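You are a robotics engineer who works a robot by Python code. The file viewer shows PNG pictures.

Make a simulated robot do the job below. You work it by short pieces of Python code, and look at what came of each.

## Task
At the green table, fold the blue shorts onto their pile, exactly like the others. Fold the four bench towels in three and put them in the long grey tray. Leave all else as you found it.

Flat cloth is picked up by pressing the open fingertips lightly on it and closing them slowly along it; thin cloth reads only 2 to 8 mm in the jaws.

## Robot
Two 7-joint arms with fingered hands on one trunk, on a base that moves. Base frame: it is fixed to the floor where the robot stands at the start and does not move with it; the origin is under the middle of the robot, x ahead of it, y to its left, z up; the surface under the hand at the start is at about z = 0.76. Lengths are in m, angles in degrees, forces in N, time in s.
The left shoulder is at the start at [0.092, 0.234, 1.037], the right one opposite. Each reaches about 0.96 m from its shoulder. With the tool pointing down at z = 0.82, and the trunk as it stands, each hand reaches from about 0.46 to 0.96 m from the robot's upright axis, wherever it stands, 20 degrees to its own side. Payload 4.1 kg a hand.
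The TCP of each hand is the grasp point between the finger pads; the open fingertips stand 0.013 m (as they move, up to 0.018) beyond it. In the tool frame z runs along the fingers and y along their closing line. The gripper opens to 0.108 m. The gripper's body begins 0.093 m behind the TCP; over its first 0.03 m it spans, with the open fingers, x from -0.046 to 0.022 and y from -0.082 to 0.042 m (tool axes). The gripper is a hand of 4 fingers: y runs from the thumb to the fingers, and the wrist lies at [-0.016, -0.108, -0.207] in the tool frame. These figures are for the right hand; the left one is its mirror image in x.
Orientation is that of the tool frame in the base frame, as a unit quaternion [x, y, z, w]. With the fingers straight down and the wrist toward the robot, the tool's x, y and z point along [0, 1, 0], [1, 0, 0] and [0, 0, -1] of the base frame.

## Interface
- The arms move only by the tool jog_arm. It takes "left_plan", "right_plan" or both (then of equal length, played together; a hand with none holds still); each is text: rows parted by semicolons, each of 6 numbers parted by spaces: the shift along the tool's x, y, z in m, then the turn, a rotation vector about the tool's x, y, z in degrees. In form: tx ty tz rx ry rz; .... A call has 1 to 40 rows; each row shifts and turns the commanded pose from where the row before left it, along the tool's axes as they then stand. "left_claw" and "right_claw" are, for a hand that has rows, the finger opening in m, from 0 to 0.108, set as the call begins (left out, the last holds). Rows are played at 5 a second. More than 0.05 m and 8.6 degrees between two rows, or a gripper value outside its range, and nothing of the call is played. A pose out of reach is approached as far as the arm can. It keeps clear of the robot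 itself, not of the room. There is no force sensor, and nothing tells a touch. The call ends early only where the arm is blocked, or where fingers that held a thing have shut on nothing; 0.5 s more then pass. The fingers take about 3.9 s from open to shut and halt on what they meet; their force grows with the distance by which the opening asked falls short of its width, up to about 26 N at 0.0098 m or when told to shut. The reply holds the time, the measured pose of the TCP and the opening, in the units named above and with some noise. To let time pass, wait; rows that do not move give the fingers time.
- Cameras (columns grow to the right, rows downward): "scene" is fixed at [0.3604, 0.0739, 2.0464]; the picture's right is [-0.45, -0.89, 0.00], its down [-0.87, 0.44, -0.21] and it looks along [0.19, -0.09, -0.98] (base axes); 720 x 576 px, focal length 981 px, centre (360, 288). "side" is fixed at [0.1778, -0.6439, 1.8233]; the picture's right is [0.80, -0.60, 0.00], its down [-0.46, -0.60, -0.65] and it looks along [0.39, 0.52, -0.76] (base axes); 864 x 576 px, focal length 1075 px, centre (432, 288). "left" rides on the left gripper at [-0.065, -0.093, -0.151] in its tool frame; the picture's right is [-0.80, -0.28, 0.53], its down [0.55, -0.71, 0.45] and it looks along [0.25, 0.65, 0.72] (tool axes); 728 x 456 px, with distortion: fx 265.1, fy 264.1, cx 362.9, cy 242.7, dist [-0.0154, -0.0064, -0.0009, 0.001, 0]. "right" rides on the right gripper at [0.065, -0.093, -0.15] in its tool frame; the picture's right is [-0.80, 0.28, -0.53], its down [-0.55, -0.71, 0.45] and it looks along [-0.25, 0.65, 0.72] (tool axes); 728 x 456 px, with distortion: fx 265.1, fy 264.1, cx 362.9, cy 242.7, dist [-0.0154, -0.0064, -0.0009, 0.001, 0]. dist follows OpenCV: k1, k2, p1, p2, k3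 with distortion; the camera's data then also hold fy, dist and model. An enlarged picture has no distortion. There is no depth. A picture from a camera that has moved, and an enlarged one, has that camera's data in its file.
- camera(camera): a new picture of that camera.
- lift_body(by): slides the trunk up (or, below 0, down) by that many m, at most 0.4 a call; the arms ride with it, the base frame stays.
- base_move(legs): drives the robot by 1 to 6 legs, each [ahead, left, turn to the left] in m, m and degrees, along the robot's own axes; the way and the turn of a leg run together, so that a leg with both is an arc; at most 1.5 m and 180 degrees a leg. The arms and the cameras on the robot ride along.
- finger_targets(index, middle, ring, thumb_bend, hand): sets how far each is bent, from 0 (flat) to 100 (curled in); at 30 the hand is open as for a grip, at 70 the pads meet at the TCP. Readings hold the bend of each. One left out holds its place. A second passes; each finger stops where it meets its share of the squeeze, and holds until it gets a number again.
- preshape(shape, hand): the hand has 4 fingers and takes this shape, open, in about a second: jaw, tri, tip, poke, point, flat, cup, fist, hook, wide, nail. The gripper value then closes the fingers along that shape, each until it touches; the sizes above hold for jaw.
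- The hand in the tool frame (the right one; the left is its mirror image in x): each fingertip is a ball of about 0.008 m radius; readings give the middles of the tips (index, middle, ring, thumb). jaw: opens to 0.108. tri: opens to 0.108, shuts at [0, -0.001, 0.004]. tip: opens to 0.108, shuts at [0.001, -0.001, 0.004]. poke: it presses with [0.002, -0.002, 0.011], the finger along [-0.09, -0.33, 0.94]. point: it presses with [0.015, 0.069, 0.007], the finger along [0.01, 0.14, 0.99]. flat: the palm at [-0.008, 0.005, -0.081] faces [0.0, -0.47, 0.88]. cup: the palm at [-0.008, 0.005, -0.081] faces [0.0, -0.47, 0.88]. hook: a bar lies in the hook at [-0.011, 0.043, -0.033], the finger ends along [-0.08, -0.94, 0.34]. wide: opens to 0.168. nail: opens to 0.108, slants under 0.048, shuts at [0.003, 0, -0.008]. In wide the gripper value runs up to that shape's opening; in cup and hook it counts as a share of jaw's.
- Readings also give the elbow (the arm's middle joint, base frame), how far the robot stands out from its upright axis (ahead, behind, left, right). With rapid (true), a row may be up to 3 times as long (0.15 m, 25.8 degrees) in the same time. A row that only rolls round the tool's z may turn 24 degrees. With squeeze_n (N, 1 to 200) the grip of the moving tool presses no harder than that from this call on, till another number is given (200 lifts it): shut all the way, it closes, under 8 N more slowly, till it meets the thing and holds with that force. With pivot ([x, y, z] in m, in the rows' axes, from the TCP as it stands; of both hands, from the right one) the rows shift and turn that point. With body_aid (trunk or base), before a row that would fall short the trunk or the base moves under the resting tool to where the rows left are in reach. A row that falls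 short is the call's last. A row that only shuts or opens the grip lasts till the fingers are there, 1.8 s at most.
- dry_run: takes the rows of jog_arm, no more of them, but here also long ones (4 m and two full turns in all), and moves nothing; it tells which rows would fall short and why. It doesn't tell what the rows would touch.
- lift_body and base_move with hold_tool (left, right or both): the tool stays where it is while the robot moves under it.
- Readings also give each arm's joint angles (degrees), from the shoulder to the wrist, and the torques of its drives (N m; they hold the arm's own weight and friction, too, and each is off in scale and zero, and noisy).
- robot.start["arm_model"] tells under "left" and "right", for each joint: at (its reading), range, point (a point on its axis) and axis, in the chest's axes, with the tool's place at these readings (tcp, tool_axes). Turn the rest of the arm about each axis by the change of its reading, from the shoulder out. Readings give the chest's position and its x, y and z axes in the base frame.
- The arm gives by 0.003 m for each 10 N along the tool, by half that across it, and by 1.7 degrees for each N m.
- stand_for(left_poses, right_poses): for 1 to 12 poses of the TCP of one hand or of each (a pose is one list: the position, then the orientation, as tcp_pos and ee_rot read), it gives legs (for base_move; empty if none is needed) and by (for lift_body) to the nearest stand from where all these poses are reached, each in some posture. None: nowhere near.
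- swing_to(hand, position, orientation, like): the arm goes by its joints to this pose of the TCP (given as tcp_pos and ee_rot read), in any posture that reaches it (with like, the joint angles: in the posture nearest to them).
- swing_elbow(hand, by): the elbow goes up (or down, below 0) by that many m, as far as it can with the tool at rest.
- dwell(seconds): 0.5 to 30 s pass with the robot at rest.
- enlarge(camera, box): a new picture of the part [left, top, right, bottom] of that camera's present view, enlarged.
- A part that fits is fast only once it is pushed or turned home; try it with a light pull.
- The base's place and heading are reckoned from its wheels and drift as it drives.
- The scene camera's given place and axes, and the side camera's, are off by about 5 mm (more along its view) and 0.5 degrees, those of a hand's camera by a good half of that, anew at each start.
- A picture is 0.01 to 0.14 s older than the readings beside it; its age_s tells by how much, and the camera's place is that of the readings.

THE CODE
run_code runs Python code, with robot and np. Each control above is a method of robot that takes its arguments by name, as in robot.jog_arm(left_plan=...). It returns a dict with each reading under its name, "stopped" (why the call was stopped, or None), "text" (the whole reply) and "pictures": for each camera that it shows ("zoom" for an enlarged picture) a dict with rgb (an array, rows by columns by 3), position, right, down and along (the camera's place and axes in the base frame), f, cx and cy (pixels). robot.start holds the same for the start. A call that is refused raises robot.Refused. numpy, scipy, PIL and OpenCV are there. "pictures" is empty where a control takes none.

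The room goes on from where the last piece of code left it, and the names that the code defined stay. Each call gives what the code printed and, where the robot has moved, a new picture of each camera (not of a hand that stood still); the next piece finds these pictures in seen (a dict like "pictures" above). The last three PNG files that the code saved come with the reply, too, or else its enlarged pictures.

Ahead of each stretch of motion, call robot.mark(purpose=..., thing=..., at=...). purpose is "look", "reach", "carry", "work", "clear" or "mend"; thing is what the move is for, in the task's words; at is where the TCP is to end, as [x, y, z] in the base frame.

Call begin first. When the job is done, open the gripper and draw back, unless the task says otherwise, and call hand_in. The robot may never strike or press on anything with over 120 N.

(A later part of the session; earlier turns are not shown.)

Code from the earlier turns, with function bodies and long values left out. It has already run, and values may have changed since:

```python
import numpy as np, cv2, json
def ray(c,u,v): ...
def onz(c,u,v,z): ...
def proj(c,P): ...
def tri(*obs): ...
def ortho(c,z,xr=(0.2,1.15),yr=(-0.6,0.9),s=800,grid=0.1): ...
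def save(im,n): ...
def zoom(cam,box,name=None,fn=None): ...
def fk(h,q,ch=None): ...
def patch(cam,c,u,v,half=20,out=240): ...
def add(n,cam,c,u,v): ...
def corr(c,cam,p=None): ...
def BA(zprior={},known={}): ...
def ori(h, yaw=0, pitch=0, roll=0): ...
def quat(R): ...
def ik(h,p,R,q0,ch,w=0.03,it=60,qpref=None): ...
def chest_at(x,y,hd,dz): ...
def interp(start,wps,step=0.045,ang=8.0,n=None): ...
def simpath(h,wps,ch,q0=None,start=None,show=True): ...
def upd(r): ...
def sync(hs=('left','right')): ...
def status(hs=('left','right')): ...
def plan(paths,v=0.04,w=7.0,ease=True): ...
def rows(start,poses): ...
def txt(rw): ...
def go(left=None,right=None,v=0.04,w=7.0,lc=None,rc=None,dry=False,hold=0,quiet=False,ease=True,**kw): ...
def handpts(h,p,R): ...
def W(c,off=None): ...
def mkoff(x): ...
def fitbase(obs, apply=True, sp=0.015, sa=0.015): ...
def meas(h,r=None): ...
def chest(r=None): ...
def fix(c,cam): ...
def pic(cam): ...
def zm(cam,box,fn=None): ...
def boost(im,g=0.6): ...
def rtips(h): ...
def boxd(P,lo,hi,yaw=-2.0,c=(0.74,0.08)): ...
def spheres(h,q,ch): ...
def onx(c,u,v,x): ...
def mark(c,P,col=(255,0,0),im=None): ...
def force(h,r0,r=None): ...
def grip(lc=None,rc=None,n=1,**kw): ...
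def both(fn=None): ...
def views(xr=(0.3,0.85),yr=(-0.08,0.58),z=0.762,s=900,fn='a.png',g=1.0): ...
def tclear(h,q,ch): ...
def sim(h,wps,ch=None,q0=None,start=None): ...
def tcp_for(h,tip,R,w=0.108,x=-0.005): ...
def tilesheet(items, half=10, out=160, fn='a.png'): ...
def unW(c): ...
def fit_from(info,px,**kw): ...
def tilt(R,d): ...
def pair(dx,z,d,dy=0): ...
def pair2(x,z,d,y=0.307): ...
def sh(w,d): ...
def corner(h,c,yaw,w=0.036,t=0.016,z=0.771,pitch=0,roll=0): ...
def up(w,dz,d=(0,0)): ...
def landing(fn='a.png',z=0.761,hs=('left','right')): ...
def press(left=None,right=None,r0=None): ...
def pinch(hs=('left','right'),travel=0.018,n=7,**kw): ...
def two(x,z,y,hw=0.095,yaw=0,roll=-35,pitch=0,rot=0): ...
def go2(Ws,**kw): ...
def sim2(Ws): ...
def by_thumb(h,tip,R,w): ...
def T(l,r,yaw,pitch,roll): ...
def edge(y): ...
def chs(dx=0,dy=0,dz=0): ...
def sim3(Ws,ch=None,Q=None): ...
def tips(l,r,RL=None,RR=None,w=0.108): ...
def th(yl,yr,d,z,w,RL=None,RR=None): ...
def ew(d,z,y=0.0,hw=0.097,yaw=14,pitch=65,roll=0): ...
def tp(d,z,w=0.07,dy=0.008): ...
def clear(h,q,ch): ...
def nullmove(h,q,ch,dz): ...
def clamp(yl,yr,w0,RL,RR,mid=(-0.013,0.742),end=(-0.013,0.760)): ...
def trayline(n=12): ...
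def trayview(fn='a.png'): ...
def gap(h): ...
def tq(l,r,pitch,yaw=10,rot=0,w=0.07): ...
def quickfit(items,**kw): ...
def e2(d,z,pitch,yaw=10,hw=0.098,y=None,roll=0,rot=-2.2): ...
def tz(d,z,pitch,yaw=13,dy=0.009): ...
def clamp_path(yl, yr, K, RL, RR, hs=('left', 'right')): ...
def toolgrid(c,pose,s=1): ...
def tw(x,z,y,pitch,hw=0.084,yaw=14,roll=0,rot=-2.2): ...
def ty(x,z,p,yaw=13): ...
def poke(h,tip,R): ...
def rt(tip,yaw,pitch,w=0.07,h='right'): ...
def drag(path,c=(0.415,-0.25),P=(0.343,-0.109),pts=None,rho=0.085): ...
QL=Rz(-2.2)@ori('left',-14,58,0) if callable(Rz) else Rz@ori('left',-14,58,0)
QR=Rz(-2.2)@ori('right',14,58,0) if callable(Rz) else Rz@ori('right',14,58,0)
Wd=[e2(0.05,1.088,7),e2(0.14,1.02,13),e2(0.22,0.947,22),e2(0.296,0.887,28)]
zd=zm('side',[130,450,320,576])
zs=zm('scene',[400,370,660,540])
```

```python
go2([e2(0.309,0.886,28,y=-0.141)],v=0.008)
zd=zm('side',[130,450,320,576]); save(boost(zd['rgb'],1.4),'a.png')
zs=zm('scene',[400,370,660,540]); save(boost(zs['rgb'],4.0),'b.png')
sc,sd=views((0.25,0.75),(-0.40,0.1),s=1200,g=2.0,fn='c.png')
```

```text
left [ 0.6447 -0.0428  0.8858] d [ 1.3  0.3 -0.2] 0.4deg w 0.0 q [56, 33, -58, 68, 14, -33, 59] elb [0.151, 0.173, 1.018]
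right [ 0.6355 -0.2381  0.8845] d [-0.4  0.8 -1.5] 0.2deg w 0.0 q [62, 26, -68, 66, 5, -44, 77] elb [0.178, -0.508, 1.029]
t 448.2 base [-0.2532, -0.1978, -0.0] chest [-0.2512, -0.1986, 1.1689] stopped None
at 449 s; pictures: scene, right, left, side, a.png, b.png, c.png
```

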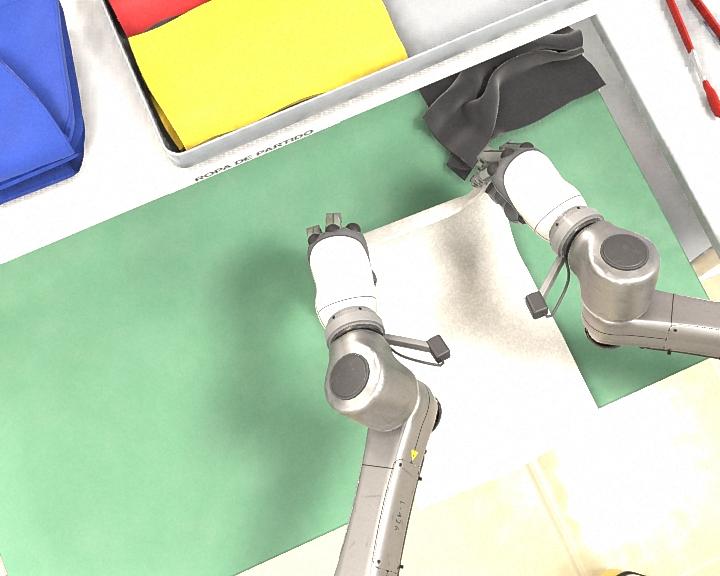

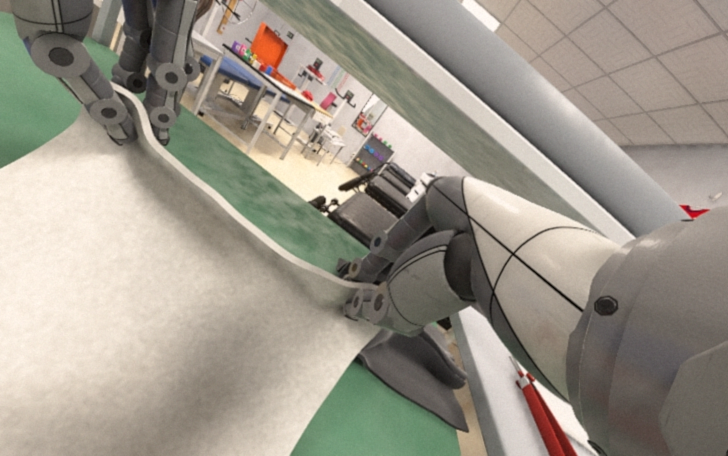

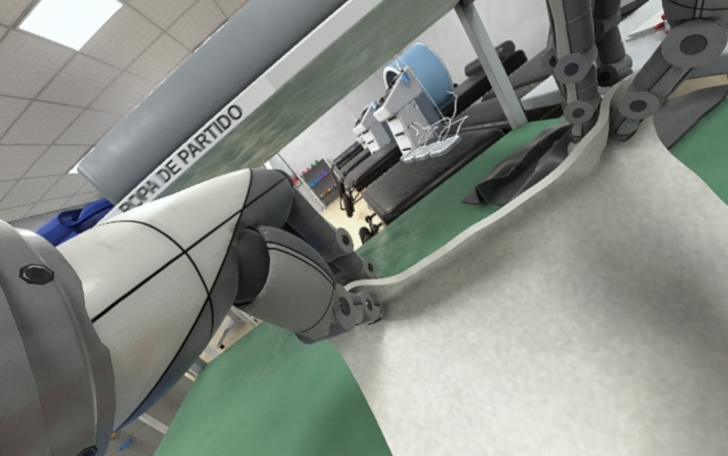

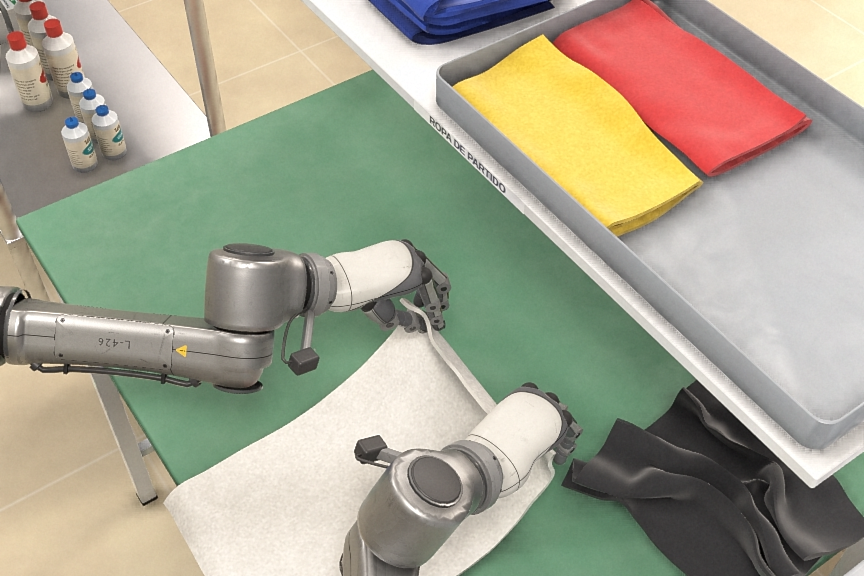

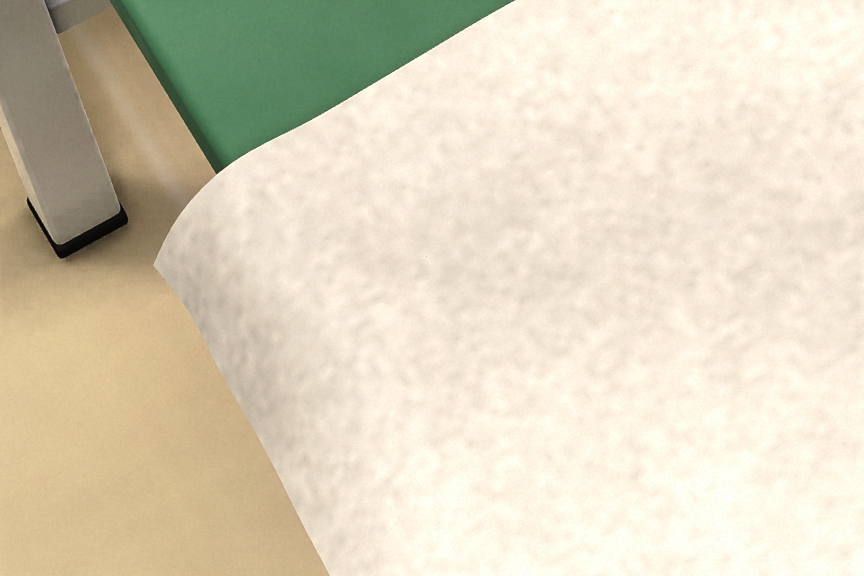

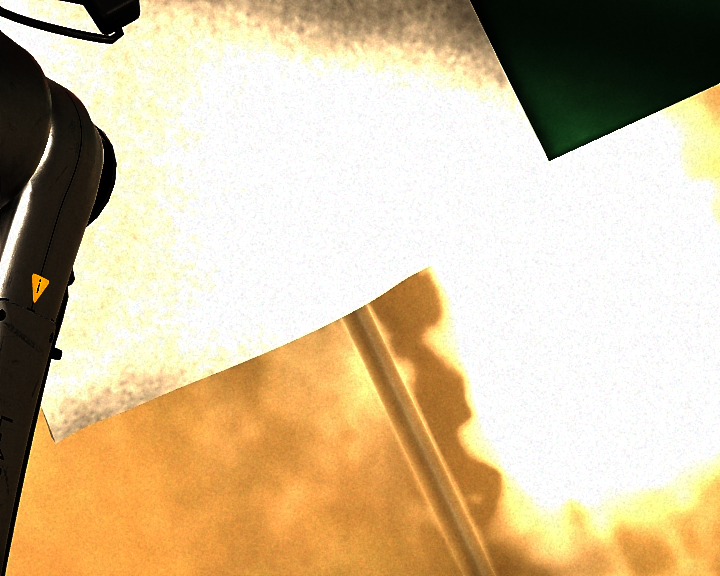

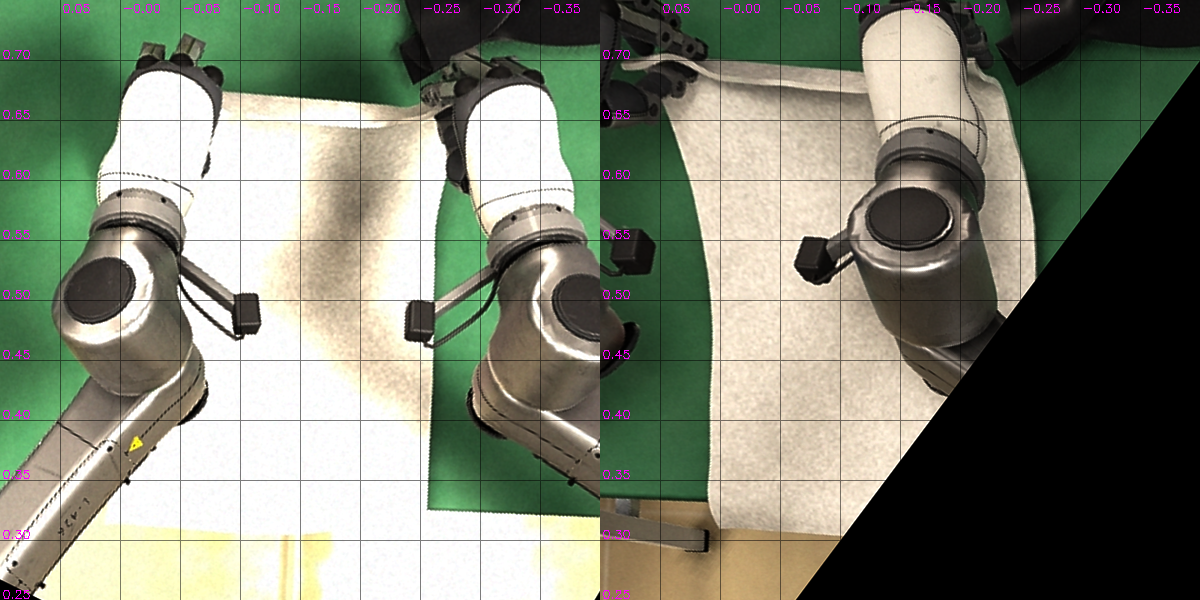

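```python
print(tri((zd,154,264),(zs,55,441)), onz(zs,430,268,0.745), onz(zs,549,159,0.764), onz(zd,217,173,0.764),onz(zd,515,0,0.764),onz(zs,470,0,0.764))
Wf=[e2(0.266,0.872,30,y=-0.138),e2(0.21,0.837,32,y=-0.134),e2(0.154,0.794,34,y=-0.131)]
sim3(Wf)
```

```text
(array([0.3121, 0.0115, 0.735 ]), [0.001, 0.001]) [ 0.30559918 -0.18413228  0.745     ] [ 0.32598962 -0.25509992  0.764     ] [0.33187463 0.007476   0.764     ] [0.41595065 0.00665995 0.764     ] [ 0.40878301 -0.25842955  0.764     ]
l [ 0.601 -0.04   0.872] e0.000 [ 49  35 -54  78   4 -36  63] elb [0.13 0.2  0.98] wr [0.41 0.02 1.  ] shelf (0.085, 14) table (0.115, 2)
l [ 0.545 -0.036  0.837] e0.000 [ 39  36 -51  87  -7 -37  67] elb [0.08 0.22 0.94] wr [0.35 0.02 0.96] shelf (0.131, 14) table (0.073, 2)
l [ 0.489 -0.033  0.794] e0.000 [ 28  35 -48  91 -19 -36  71] elb [0.02 0.23 0.9 ] wr [0.29 0.03 0.91] shelf (0.199, 14) table (0.056, 2)
r [ 0.593 -0.236  0.872] e0.000 [ 57  28 -67  75  -3 -49  81] elb [ 0.17 -0.53  1.  ] wr [ 0.4  -0.28  1.  ] shelf (0.08, 14) table (0.107, 2)
r [ 0.537 -0.232  0.837] e0.000 [ 50  29 -67  84 -13 -53  86] elb [ 0.14 -0.55  0.96] wr [ 0.34 -0.28  0.96] shelf (0.123, 14) table (0.066, 2)
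r [ 0.481 -0.229  0.794] e0.000 [ 42  29 -69  88 -24 -56  91] elb [ 0.11 -0.56  0.93] wr [ 0.28 -0.27  0.91] shelf (0.191, 14) table (0.051, 2)
at 449 s; pictures: none, as the robot has not moved
```

```python
Wf=[e2(0.262,0.872,30,y=-0.137),e2(0.203,0.837,32,y=-0.132),e2(0.146,0.794,34,y=-0.128)]
robot.mark(purpose='work',thing='white towel, first fold',at=[float(v) for v in Wf[-1][0][0]])
go2(Wf,v=[0.018,0.018,0.014],w=6)
sc,sd=views((0.25,0.75),(-0.40,0.1),s=1200,g=2.0,fn='c.png')
```

```text
left [ 0.4817 -0.0293  0.7933] d [ 0.8  0.8 -0.7] 0.2deg w 0.0 q [28, 36, -48, 93, -20, -36, 72] elb [0.011, 0.233, 0.899]
right [ 0.4731 -0.2251  0.7925] d [-0.3  0.8 -1.5] 0.4deg w 0.0 q [42, 28, -69, 90, -24, -58, 90] elb [0.089, -0.562, 0.923]
t 451.6 base [-0.2532, -0.1977, -0.0] chest [-0.2528, -0.1986, 1.1694] stopped None
at 452 s; pictures: scene, right, left, side, c.png
```

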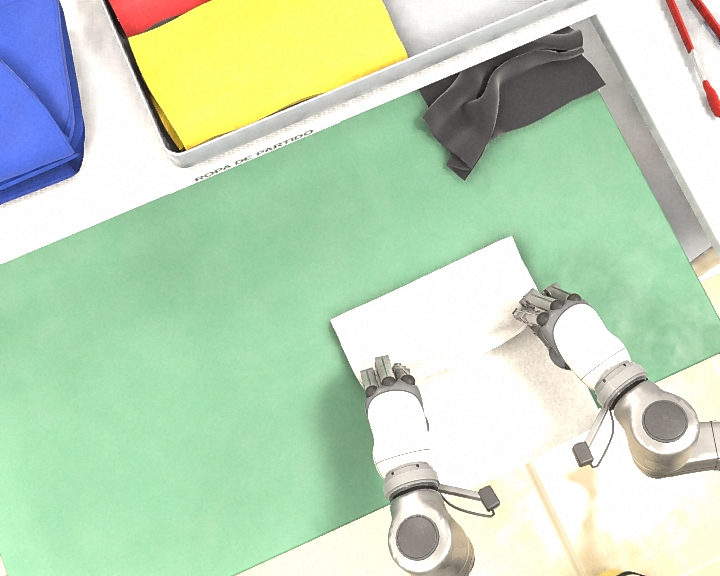

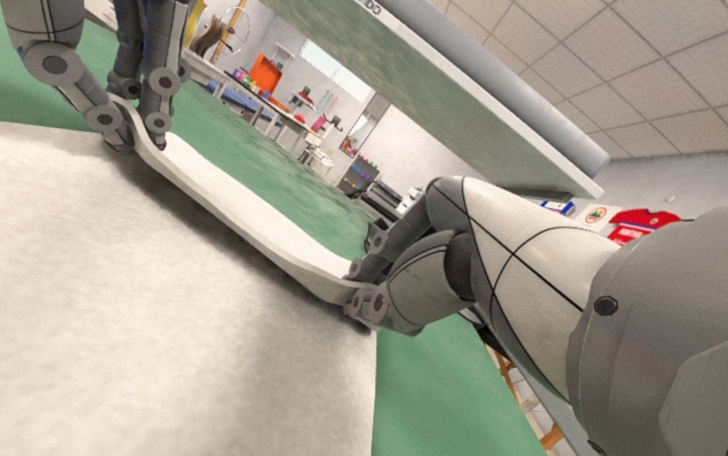

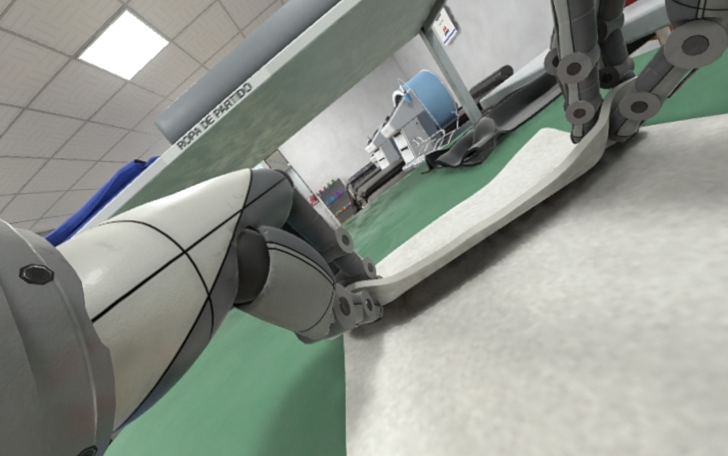

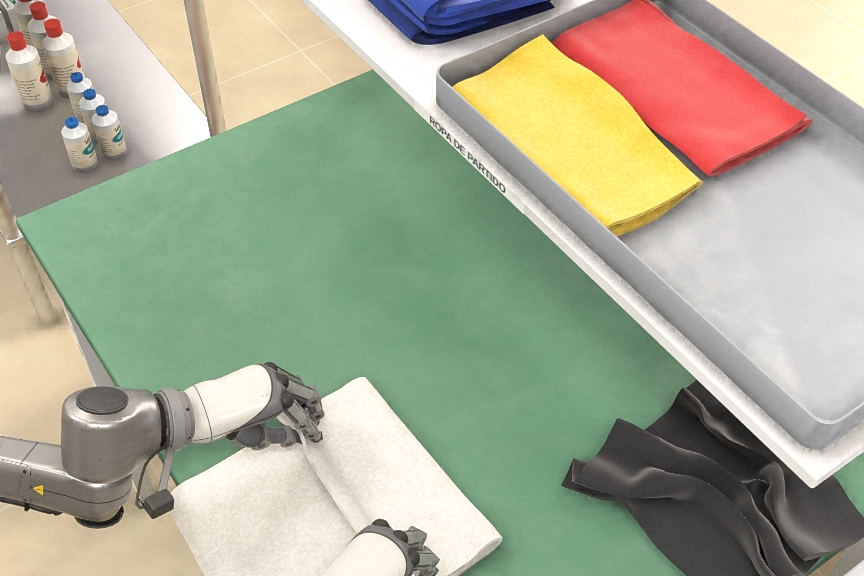

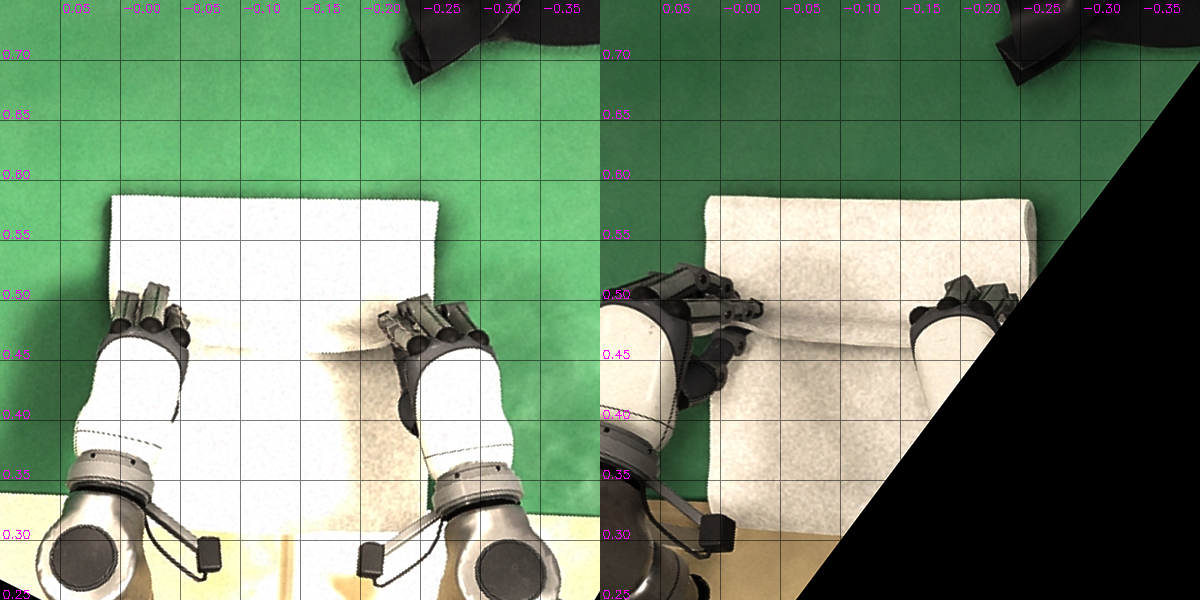

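```python
yc=-0.127
robot.mark(purpose='clear',thing='white towel, let go of the first flap',at=[float(v) for v in e2(0.11,0.806,34)[0][0]])
go2([e2(0.139,0.797,34)],v=0.0014,lc=0.036,rc=0.036,quiet=True)
go2([e2(0.108,0.806,35)],v=0.009)
sc,sd=views((0.25,0.75),(-0.40,0.1),s=1200,g=2.0,fn='c.png')
```

```text
left [ 0.4433 -0.0275  0.8054] d [ 0.4  1.5 -0.6] 0.3deg w 0.0369 q [24, 39, -48, 101, -22, -40, 72] elb [-0.015, 0.252, 0.896]
right [ 0.4349 -0.2249  0.8042] d [-0.5  0.  -1.8] 0.2deg w 0.0365 q [39, 30, -70, 98, -27, -63, 89] elb [0.076, -0.576, 0.917]
t 455.6 base [-0.2532, -0.1977, -0.0] chest [-0.2532, -0.1985, 1.1693] stopped None
at 456 s; pictures: scene, right, left, side, c.png
```

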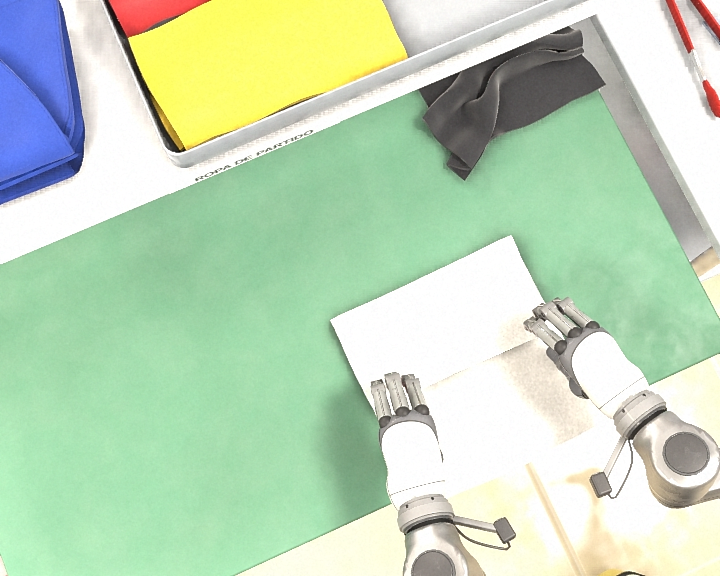

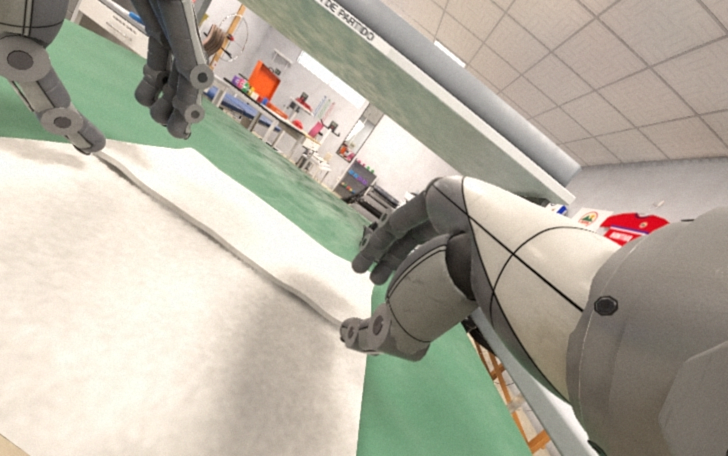

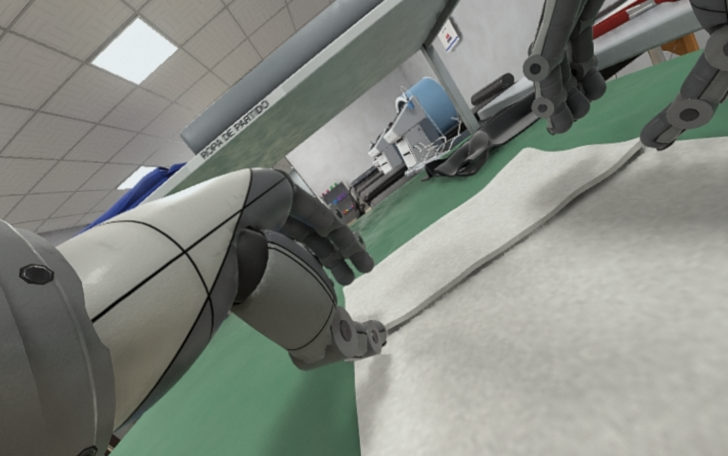

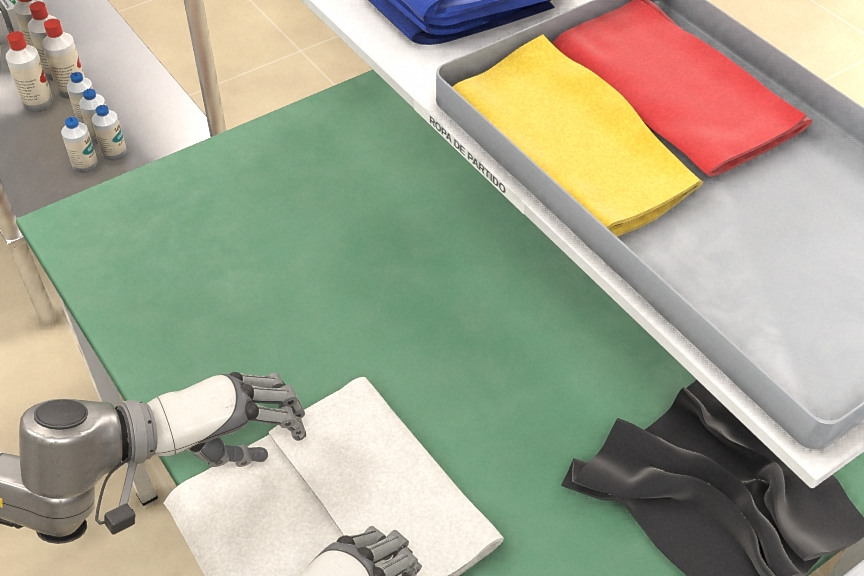

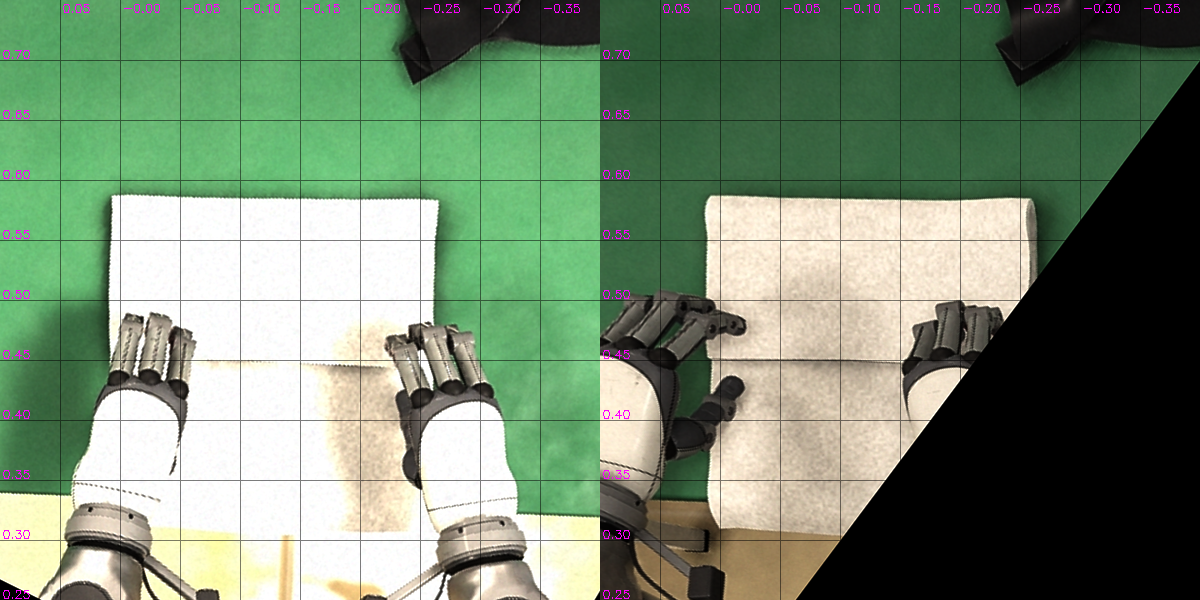

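```python
yL,yR=-0.025,-0.221; yc=-0.123
Wa=[e2(0.04,0.822,40,yaw=12,y=-0.125),e2(-0.03,0.795,52,yaw=14),th(yL,yR,-0.062,0.722,0.07,QL,QR),th(yL,yR,-0.032,0.709,0.07,QL,QR),th(yL,yR,0.004,0.709,0.07,QL,QR)]
Qa=sim3(Wa)
for w in Wa: print([ (w[0][0]+w[0][1]@np.array([0,s*0.043,0.003])).round(3) for s in (-1,1)])
go2(Wa,dry=True)
```

```text
l [ 0.375 -0.027  0.822] e0.000 [ 14  41 -45 111 -32 -38  74] elb [-0.07  0.27  0.88] wr [0.17 0.04 0.91] shelf (0.297, 12) table (0.111, 3)
l [ 0.305 -0.025  0.795] e0.000 [-10  21 -21 106 -74  -6  90] elb [-0.22  0.17  0.81] wr [0.09 0.05 0.84] shelf (0.35, 12) table (0.144, 3)
l [ 0.292 -0.033  0.76 ] e0.000 [-16  -8  -1  98 -68  25  60] elb [-0.25 -0.01  0.8 ] wr [0.07 0.05 0.78] shelf (0.422, 12) table (0.143, 18)
l [ 0.322 -0.033  0.747] e0.000 [-11  -8   1  92 -66  26  58] elb [-0.22 -0.01  0.79] wr [0.1  0.05 0.76] shelf (0.418, 12) table (0.112, 18)
l [ 0.358 -0.033  0.747] e0.000 [ -6  -8   3  88 -66  25  58] elb [-0.19 -0.01  0.79] wr [0.14 0.05 0.76] shelf (0.388, 12) table (0.092, 18)
r [ 0.367 -0.223  0.822] e0.000 [ 34  33 -72 108 -37 -68  90] elb [ 0.05 -0.59  0.9 ] wr [ 0.16 -0.28  0.91] shelf (0.291, 12) table (0.111, 3)
r [ 0.298 -0.221  0.795] e0.000 [ 25  33 -77 105 -63 -67 103] elb [-0.   -0.61  0.87] wr [ 0.08 -0.28  0.84] shelf (0.342, 12) table (0.145, 3)
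r [ 0.285 -0.215  0.76 ] e0.000 [ 23  31 -79  95 -75 -69 114] elb [-0.01 -0.59  0.86] wr [ 0.06 -0.28  0.78] shelf (0.414, 12) table (0.143, 18)
r [ 0.315 -0.215  0.747] e0.000 [ 25  30 -79  90 -74 -66 118] elb [ 0.   -0.58  0.86] wr [ 0.09 -0.28  0.76] shelf (0.411, 12) table (0.113, 18)
r [ 0.351 -0.215  0.747] e0.000 [ 28  29 -78  85 -73 -64 120] elb [ 0.02 -0.58  0.87] wr [ 0.13 -0.28  0.76] shelf (0.381, 12) table (0.092, 18)
[array([ 0.345, -0.019,  0.792]), array([ 0.409, -0.036,  0.847])]
[array([ 0.282, -0.018,  0.759]), array([ 0.333, -0.033,  0.827])]
[array([ 0.272, -0.027,  0.722]), array([ 0.316, -0.04 ,  0.795])]
[array([ 0.302, -0.027,  0.709]), array([ 0.346, -0.04 ,  0.782])]
[array([ 0.338, -0.027,  0.709]), array([ 0.382, -0.04 ,  0.782])]
8 rows every row is in reach
left fingertips at the last pose, as now bent (base frame): [[0.365, -0.05, 0.765], [0.371, -0.032, 0.766], [0.373, -0.015, 0.768], [0.341, -0.032, 0.722]]
right fingertips at the last pose, as now bent (base frame): [[0.357, -0.208, 0.765], [0.361, -0.226, 0.766], [0.361, -0.244, 0.768], [0.331, -0.224, 0.721]]
at 456 s; pictures: scene, side
```

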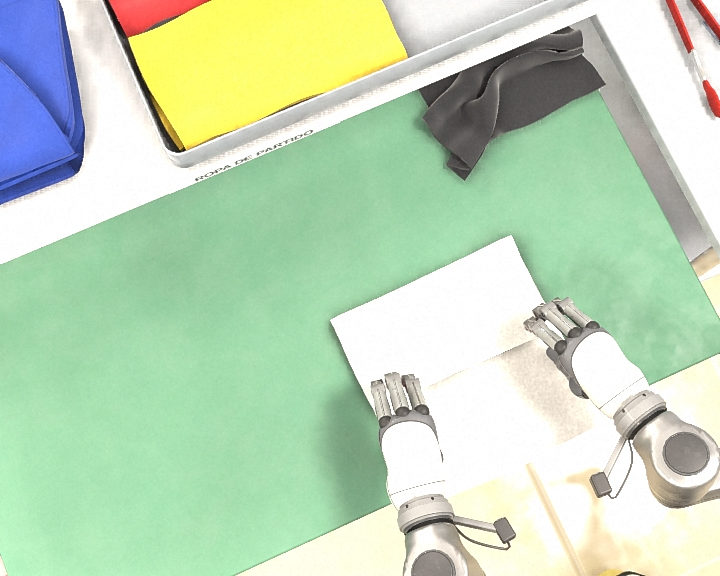

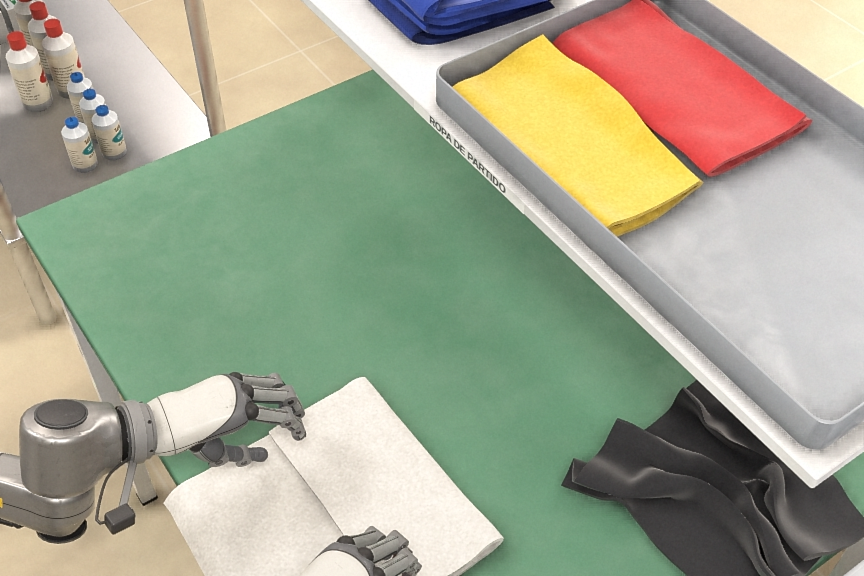

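```python
robot.mark(purpose='reach',thing='white towel, near edge',at=[float(v) for v in Wa[-1][0][0]])
r=upd(robot.swing_elbow(hand='left',by=0.07)); status()
Qa=sim3(Wa)
```

```text
left [ 0.4433 -0.0275  0.8051] d [ 0.4  1.5 -0.9] 0.3deg w 0.0369 q [36, 49, -67, 100, -28, -44, 97] elb [0.033, 0.29, 0.969]
right [ 0.435  -0.2245  0.8043] d [-0.4  0.4 -1.7] 0.3deg w 0.0365 q [39, 30, -70, 98, -27, -63, 89] elb [0.076, -0.576, 0.917]
t 456.6 base [-0.2532, -0.1978, -0.0] chest [-0.253, -0.1984, 1.1691] stopped None
l [ 0.375 -0.027  0.822] e0.000 [ 28  53 -66 110 -40 -46 100] elb [-0.01  0.32  0.96] wr [0.17 0.04 0.91] shelf (0.298, 12) table (0.109, 2)
l [ 0.305 -0.025  0.795] e0.000 [ 14  52 -61 107 -74 -44 120] elb [-0.09  0.32  0.92] wr [0.09 0.05 0.84] shelf (0.35, 12) table (0.144, 3)
l [ 0.292 -0.033  0.76 ] e0.000 [ 12  48 -62  98 -90 -48 133] elb [-0.09  0.31  0.9 ] wr [0.07 0.05 0.78] shelf (0.422, 12) table (0.143, 18)
l [ 0.322 -0.033  0.747] e0.000 [ 15  46 -62  93 -91 -47 137] elb [-0.07  0.3   0.9 ] wr [0.1  0.05 0.76] shelf (0.418, 12) table (0.112, 18)
l [ 0.358 -0.033  0.747] e0.000 [ 19  45 -62  88 -91 -45 140] elb [-0.05  0.29  0.9 ] wr [0.14 0.05 0.76] shelf (0.388, 12) table (0.092, 18)
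r [ 0.367 -0.223  0.822] e0.000 [ 34  33 -72 108 -37 -68  90] elb [ 0.05 -0.59  0.9 ] wr [ 0.16 -0.28  0.91] shelf (0.291, 12) table (0.111, 3)
r [ 0.298 -0.221  0.795] e0.000 [ 25  33 -77 105 -63 -67 103] elb [ 0.   -0.61  0.87] wr [ 0.08 -0.28  0.84] shelf (0.342, 12) table (0.145, 3)
r [ 0.285 -0.215  0.76 ] e0.000 [ 23  31 -79  95 -75 -69 114] elb [-0.01 -0.59  0.86] wr [ 0.06 -0.28  0.78] shelf (0.414, 12) table (0.143, 18)
r [ 0.315 -0.215  0.747] e0.000 [ 25  30 -79  90 -74 -66 118] elb [ 0.   -0.58  0.86] wr [ 0.09 -0.28  0.76] shelf (0.411, 12) table (0.113, 18)
r [ 0.351 -0.215  0.747] e0.000 [ 28  29 -78  85 -73 -64 120] elb [ 0.02 -0.58  0.87] wr [ 0.13 -0.28  0.76] shelf (0.381, 12) table (0.092, 18)
at 457 s; pictures: scene, side
```

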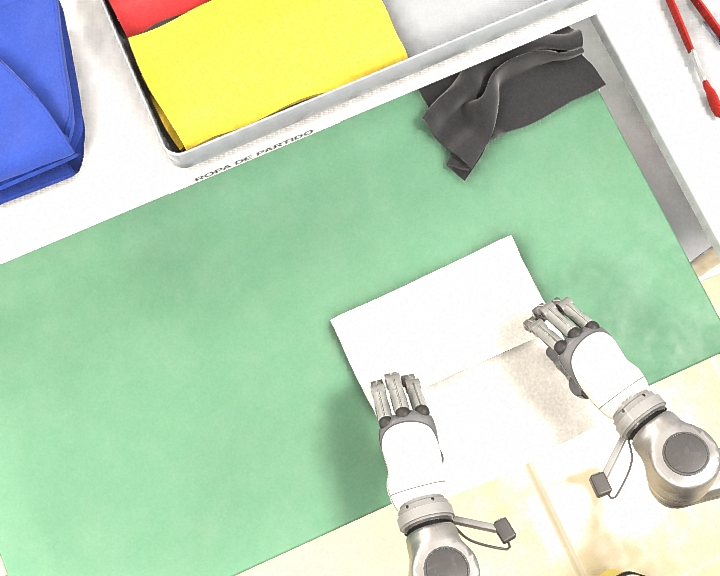

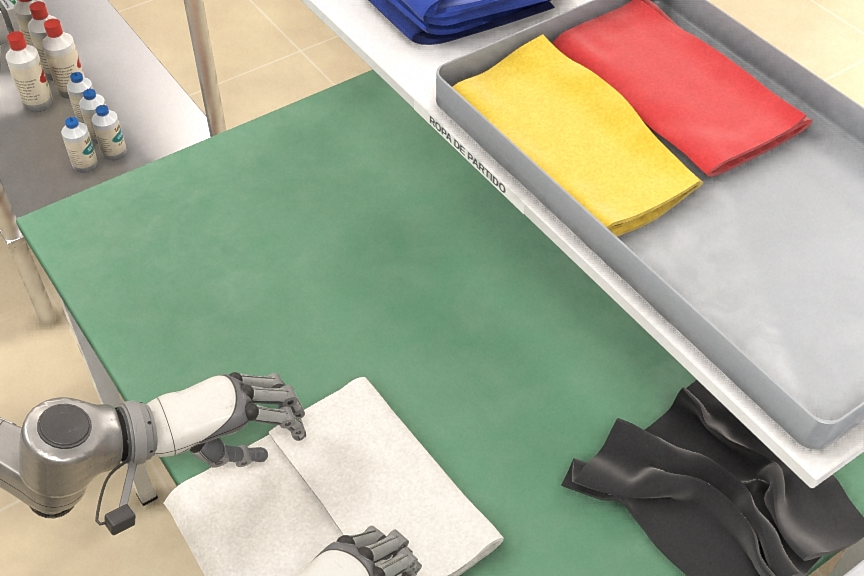

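```python
go2(Wa[:4],v=[0.028,0.028,0.018,0.012],w=6,lc=0.07,rc=0.07)
cl=pic('left');cr=pic('right')
zr=zm('right',[20,60,260,250]); zl=zm('left',[488,40,728,230])
save(zr['rgb'],'a.png'); save(zl['rgb'],'b.png')
```

```text
left [ 0.3215 -0.0316  0.7466] d [-0.4  1.  -0.5] 0.3deg w 0.0695 q [16, 47, -63, 93, -91, -47, 138] elb [-0.076, 0.296, 0.904]
right [ 0.3141 -0.2142  0.7459] d [-0.9  0.7 -1.2] 0.1deg w 0.0693 q [25, 29, -79, 90, -74, -67, 117] elb [-0.011, -0.587, 0.859]
t 459.4 base [-0.2532, -0.1977, -0.0] chest [-0.2543, -0.1983, 1.1689] stopped None
at 459 s; pictures: scene, right, left, side, a.png, b.png
```

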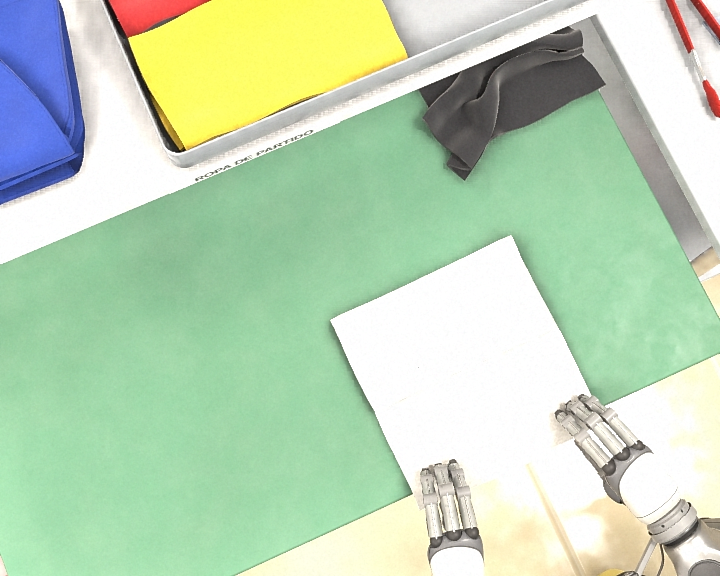

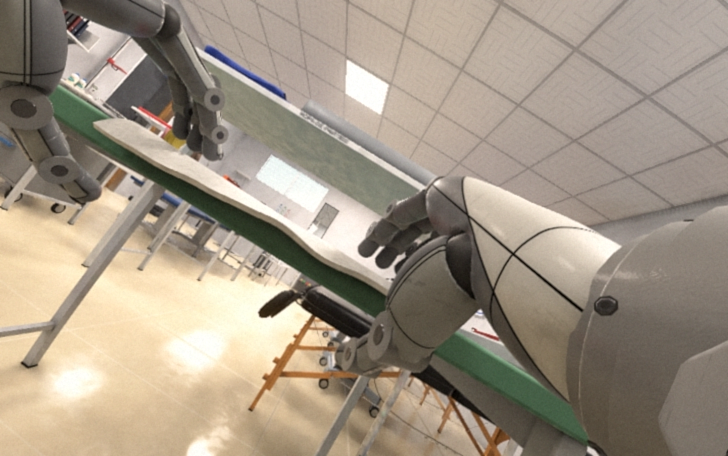

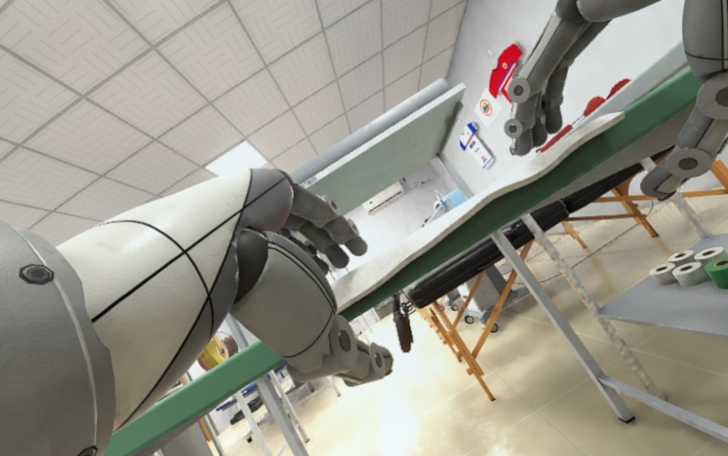

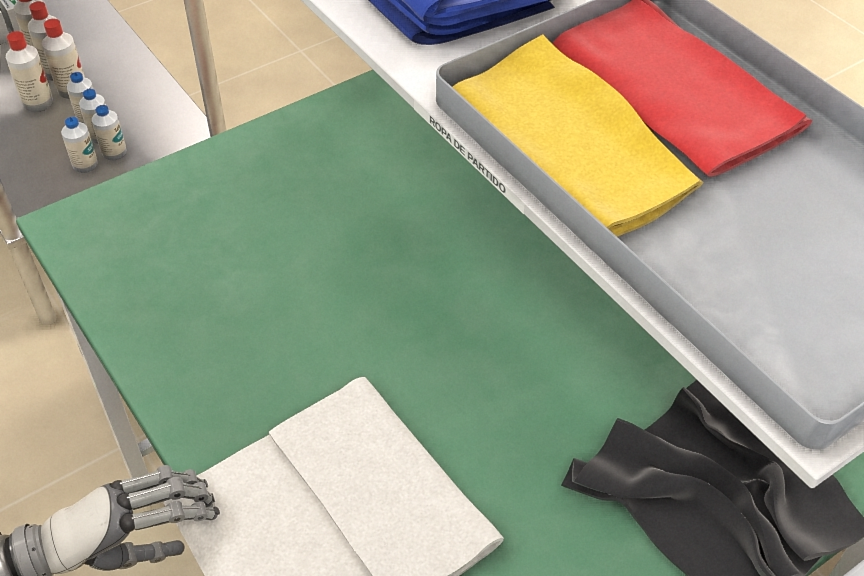

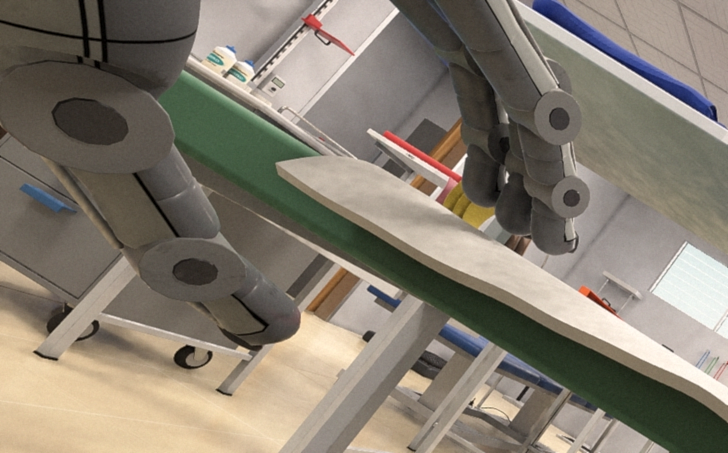

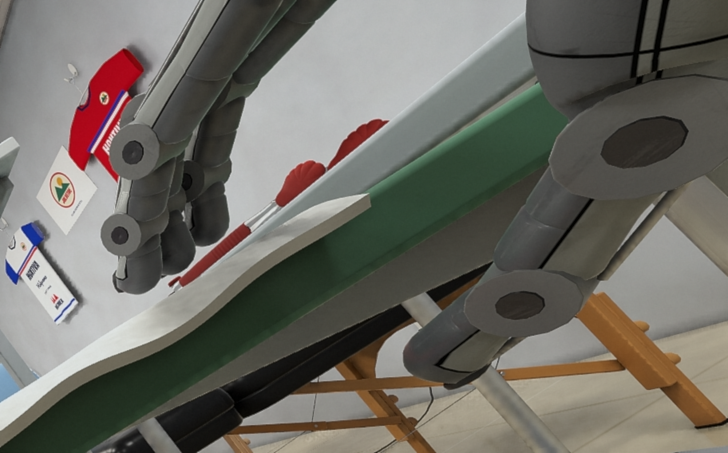

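```python
def ony(c,u,v,y):
    o,d=ray(c,u,v); return o+d*(y-o[1])/d[1]
zs=zm('scene',[400,370,660,540]); save(boost(zs['rgb'],4.0),'b.png')
for y in (0.008,0.012): print(ony(zr,277,165,y).round(4))
for y in (-0.252,-0.256): print(ony(zl,370,196,y).round(4))
print(tri((zr,277,165),(zs,55,441)),tri((zr,277,165),(zd,154,264)))
```

```text
[0.3108 0.008  0.7494]
[0.3147 0.012  0.7494]
[ 0.3091 -0.252   0.7574]
[ 0.3124 -0.256   0.7576]
(array([0.3139, 0.0117, 0.7494]), [0.0004, 0.0004]) (array([0.3087, 0.0043, 0.749 ]), [0.0011, 0.0011])
at 459 s; pictures: b.png
```

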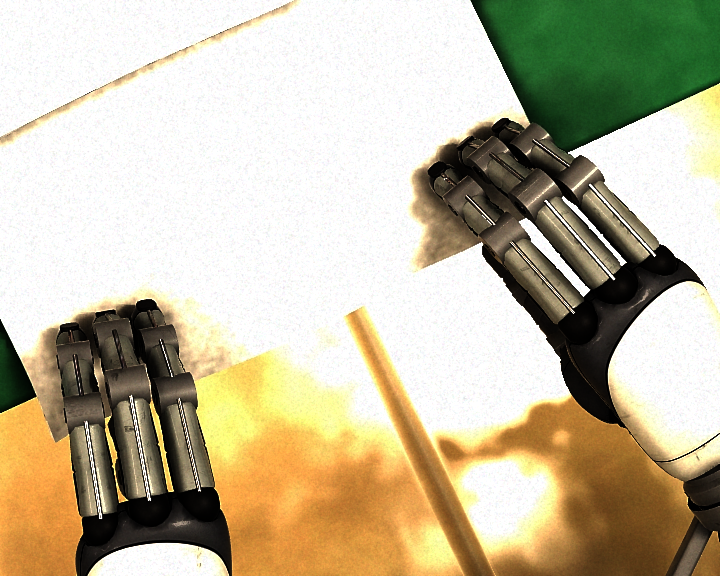

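```python
go2([th(yL,yR,-0.015,0.718,0.07,QL,QR)],v=0.01,quiet=True)
clamp(yL,yR,0.07,QL,QR,mid=(-0.013,0.741),end=(-0.012,0.758))
zr=zm('right',[20,60,260,250]); zl=zm('left',[488,30,728,220])
save(zr['rgb'],'a.png'); save(zl['rgb'],'b.png')
sc,sd=views((0.25,0.65),(-0.35,0.1),s=1400,g=2.0,fn='c.png')
```

```text
left w 0.0 [69.0, 71.0, 71.0, 69.0] d [-0.3  2.   3.2] [[-0.011, 0.002, 0.004], [0.012, 0.002, 0.004], [0.027, 0.001, -0.001], [-0.0, -0.01, 0.003]] None 463.5
right w 0.0 [70.0, 69.0, 71.0, 70.0] d [-0.9  0.3  2.5] [[0.01, 0.002, 0.004], [-0.007, 0.006, 0.006], [-0.027, 0.002, 0.001], [0.001, -0.011, 0.004]] None 463.5
at 464 s; pictures: scene, right, left, side, a.png, b.png, c.png
```

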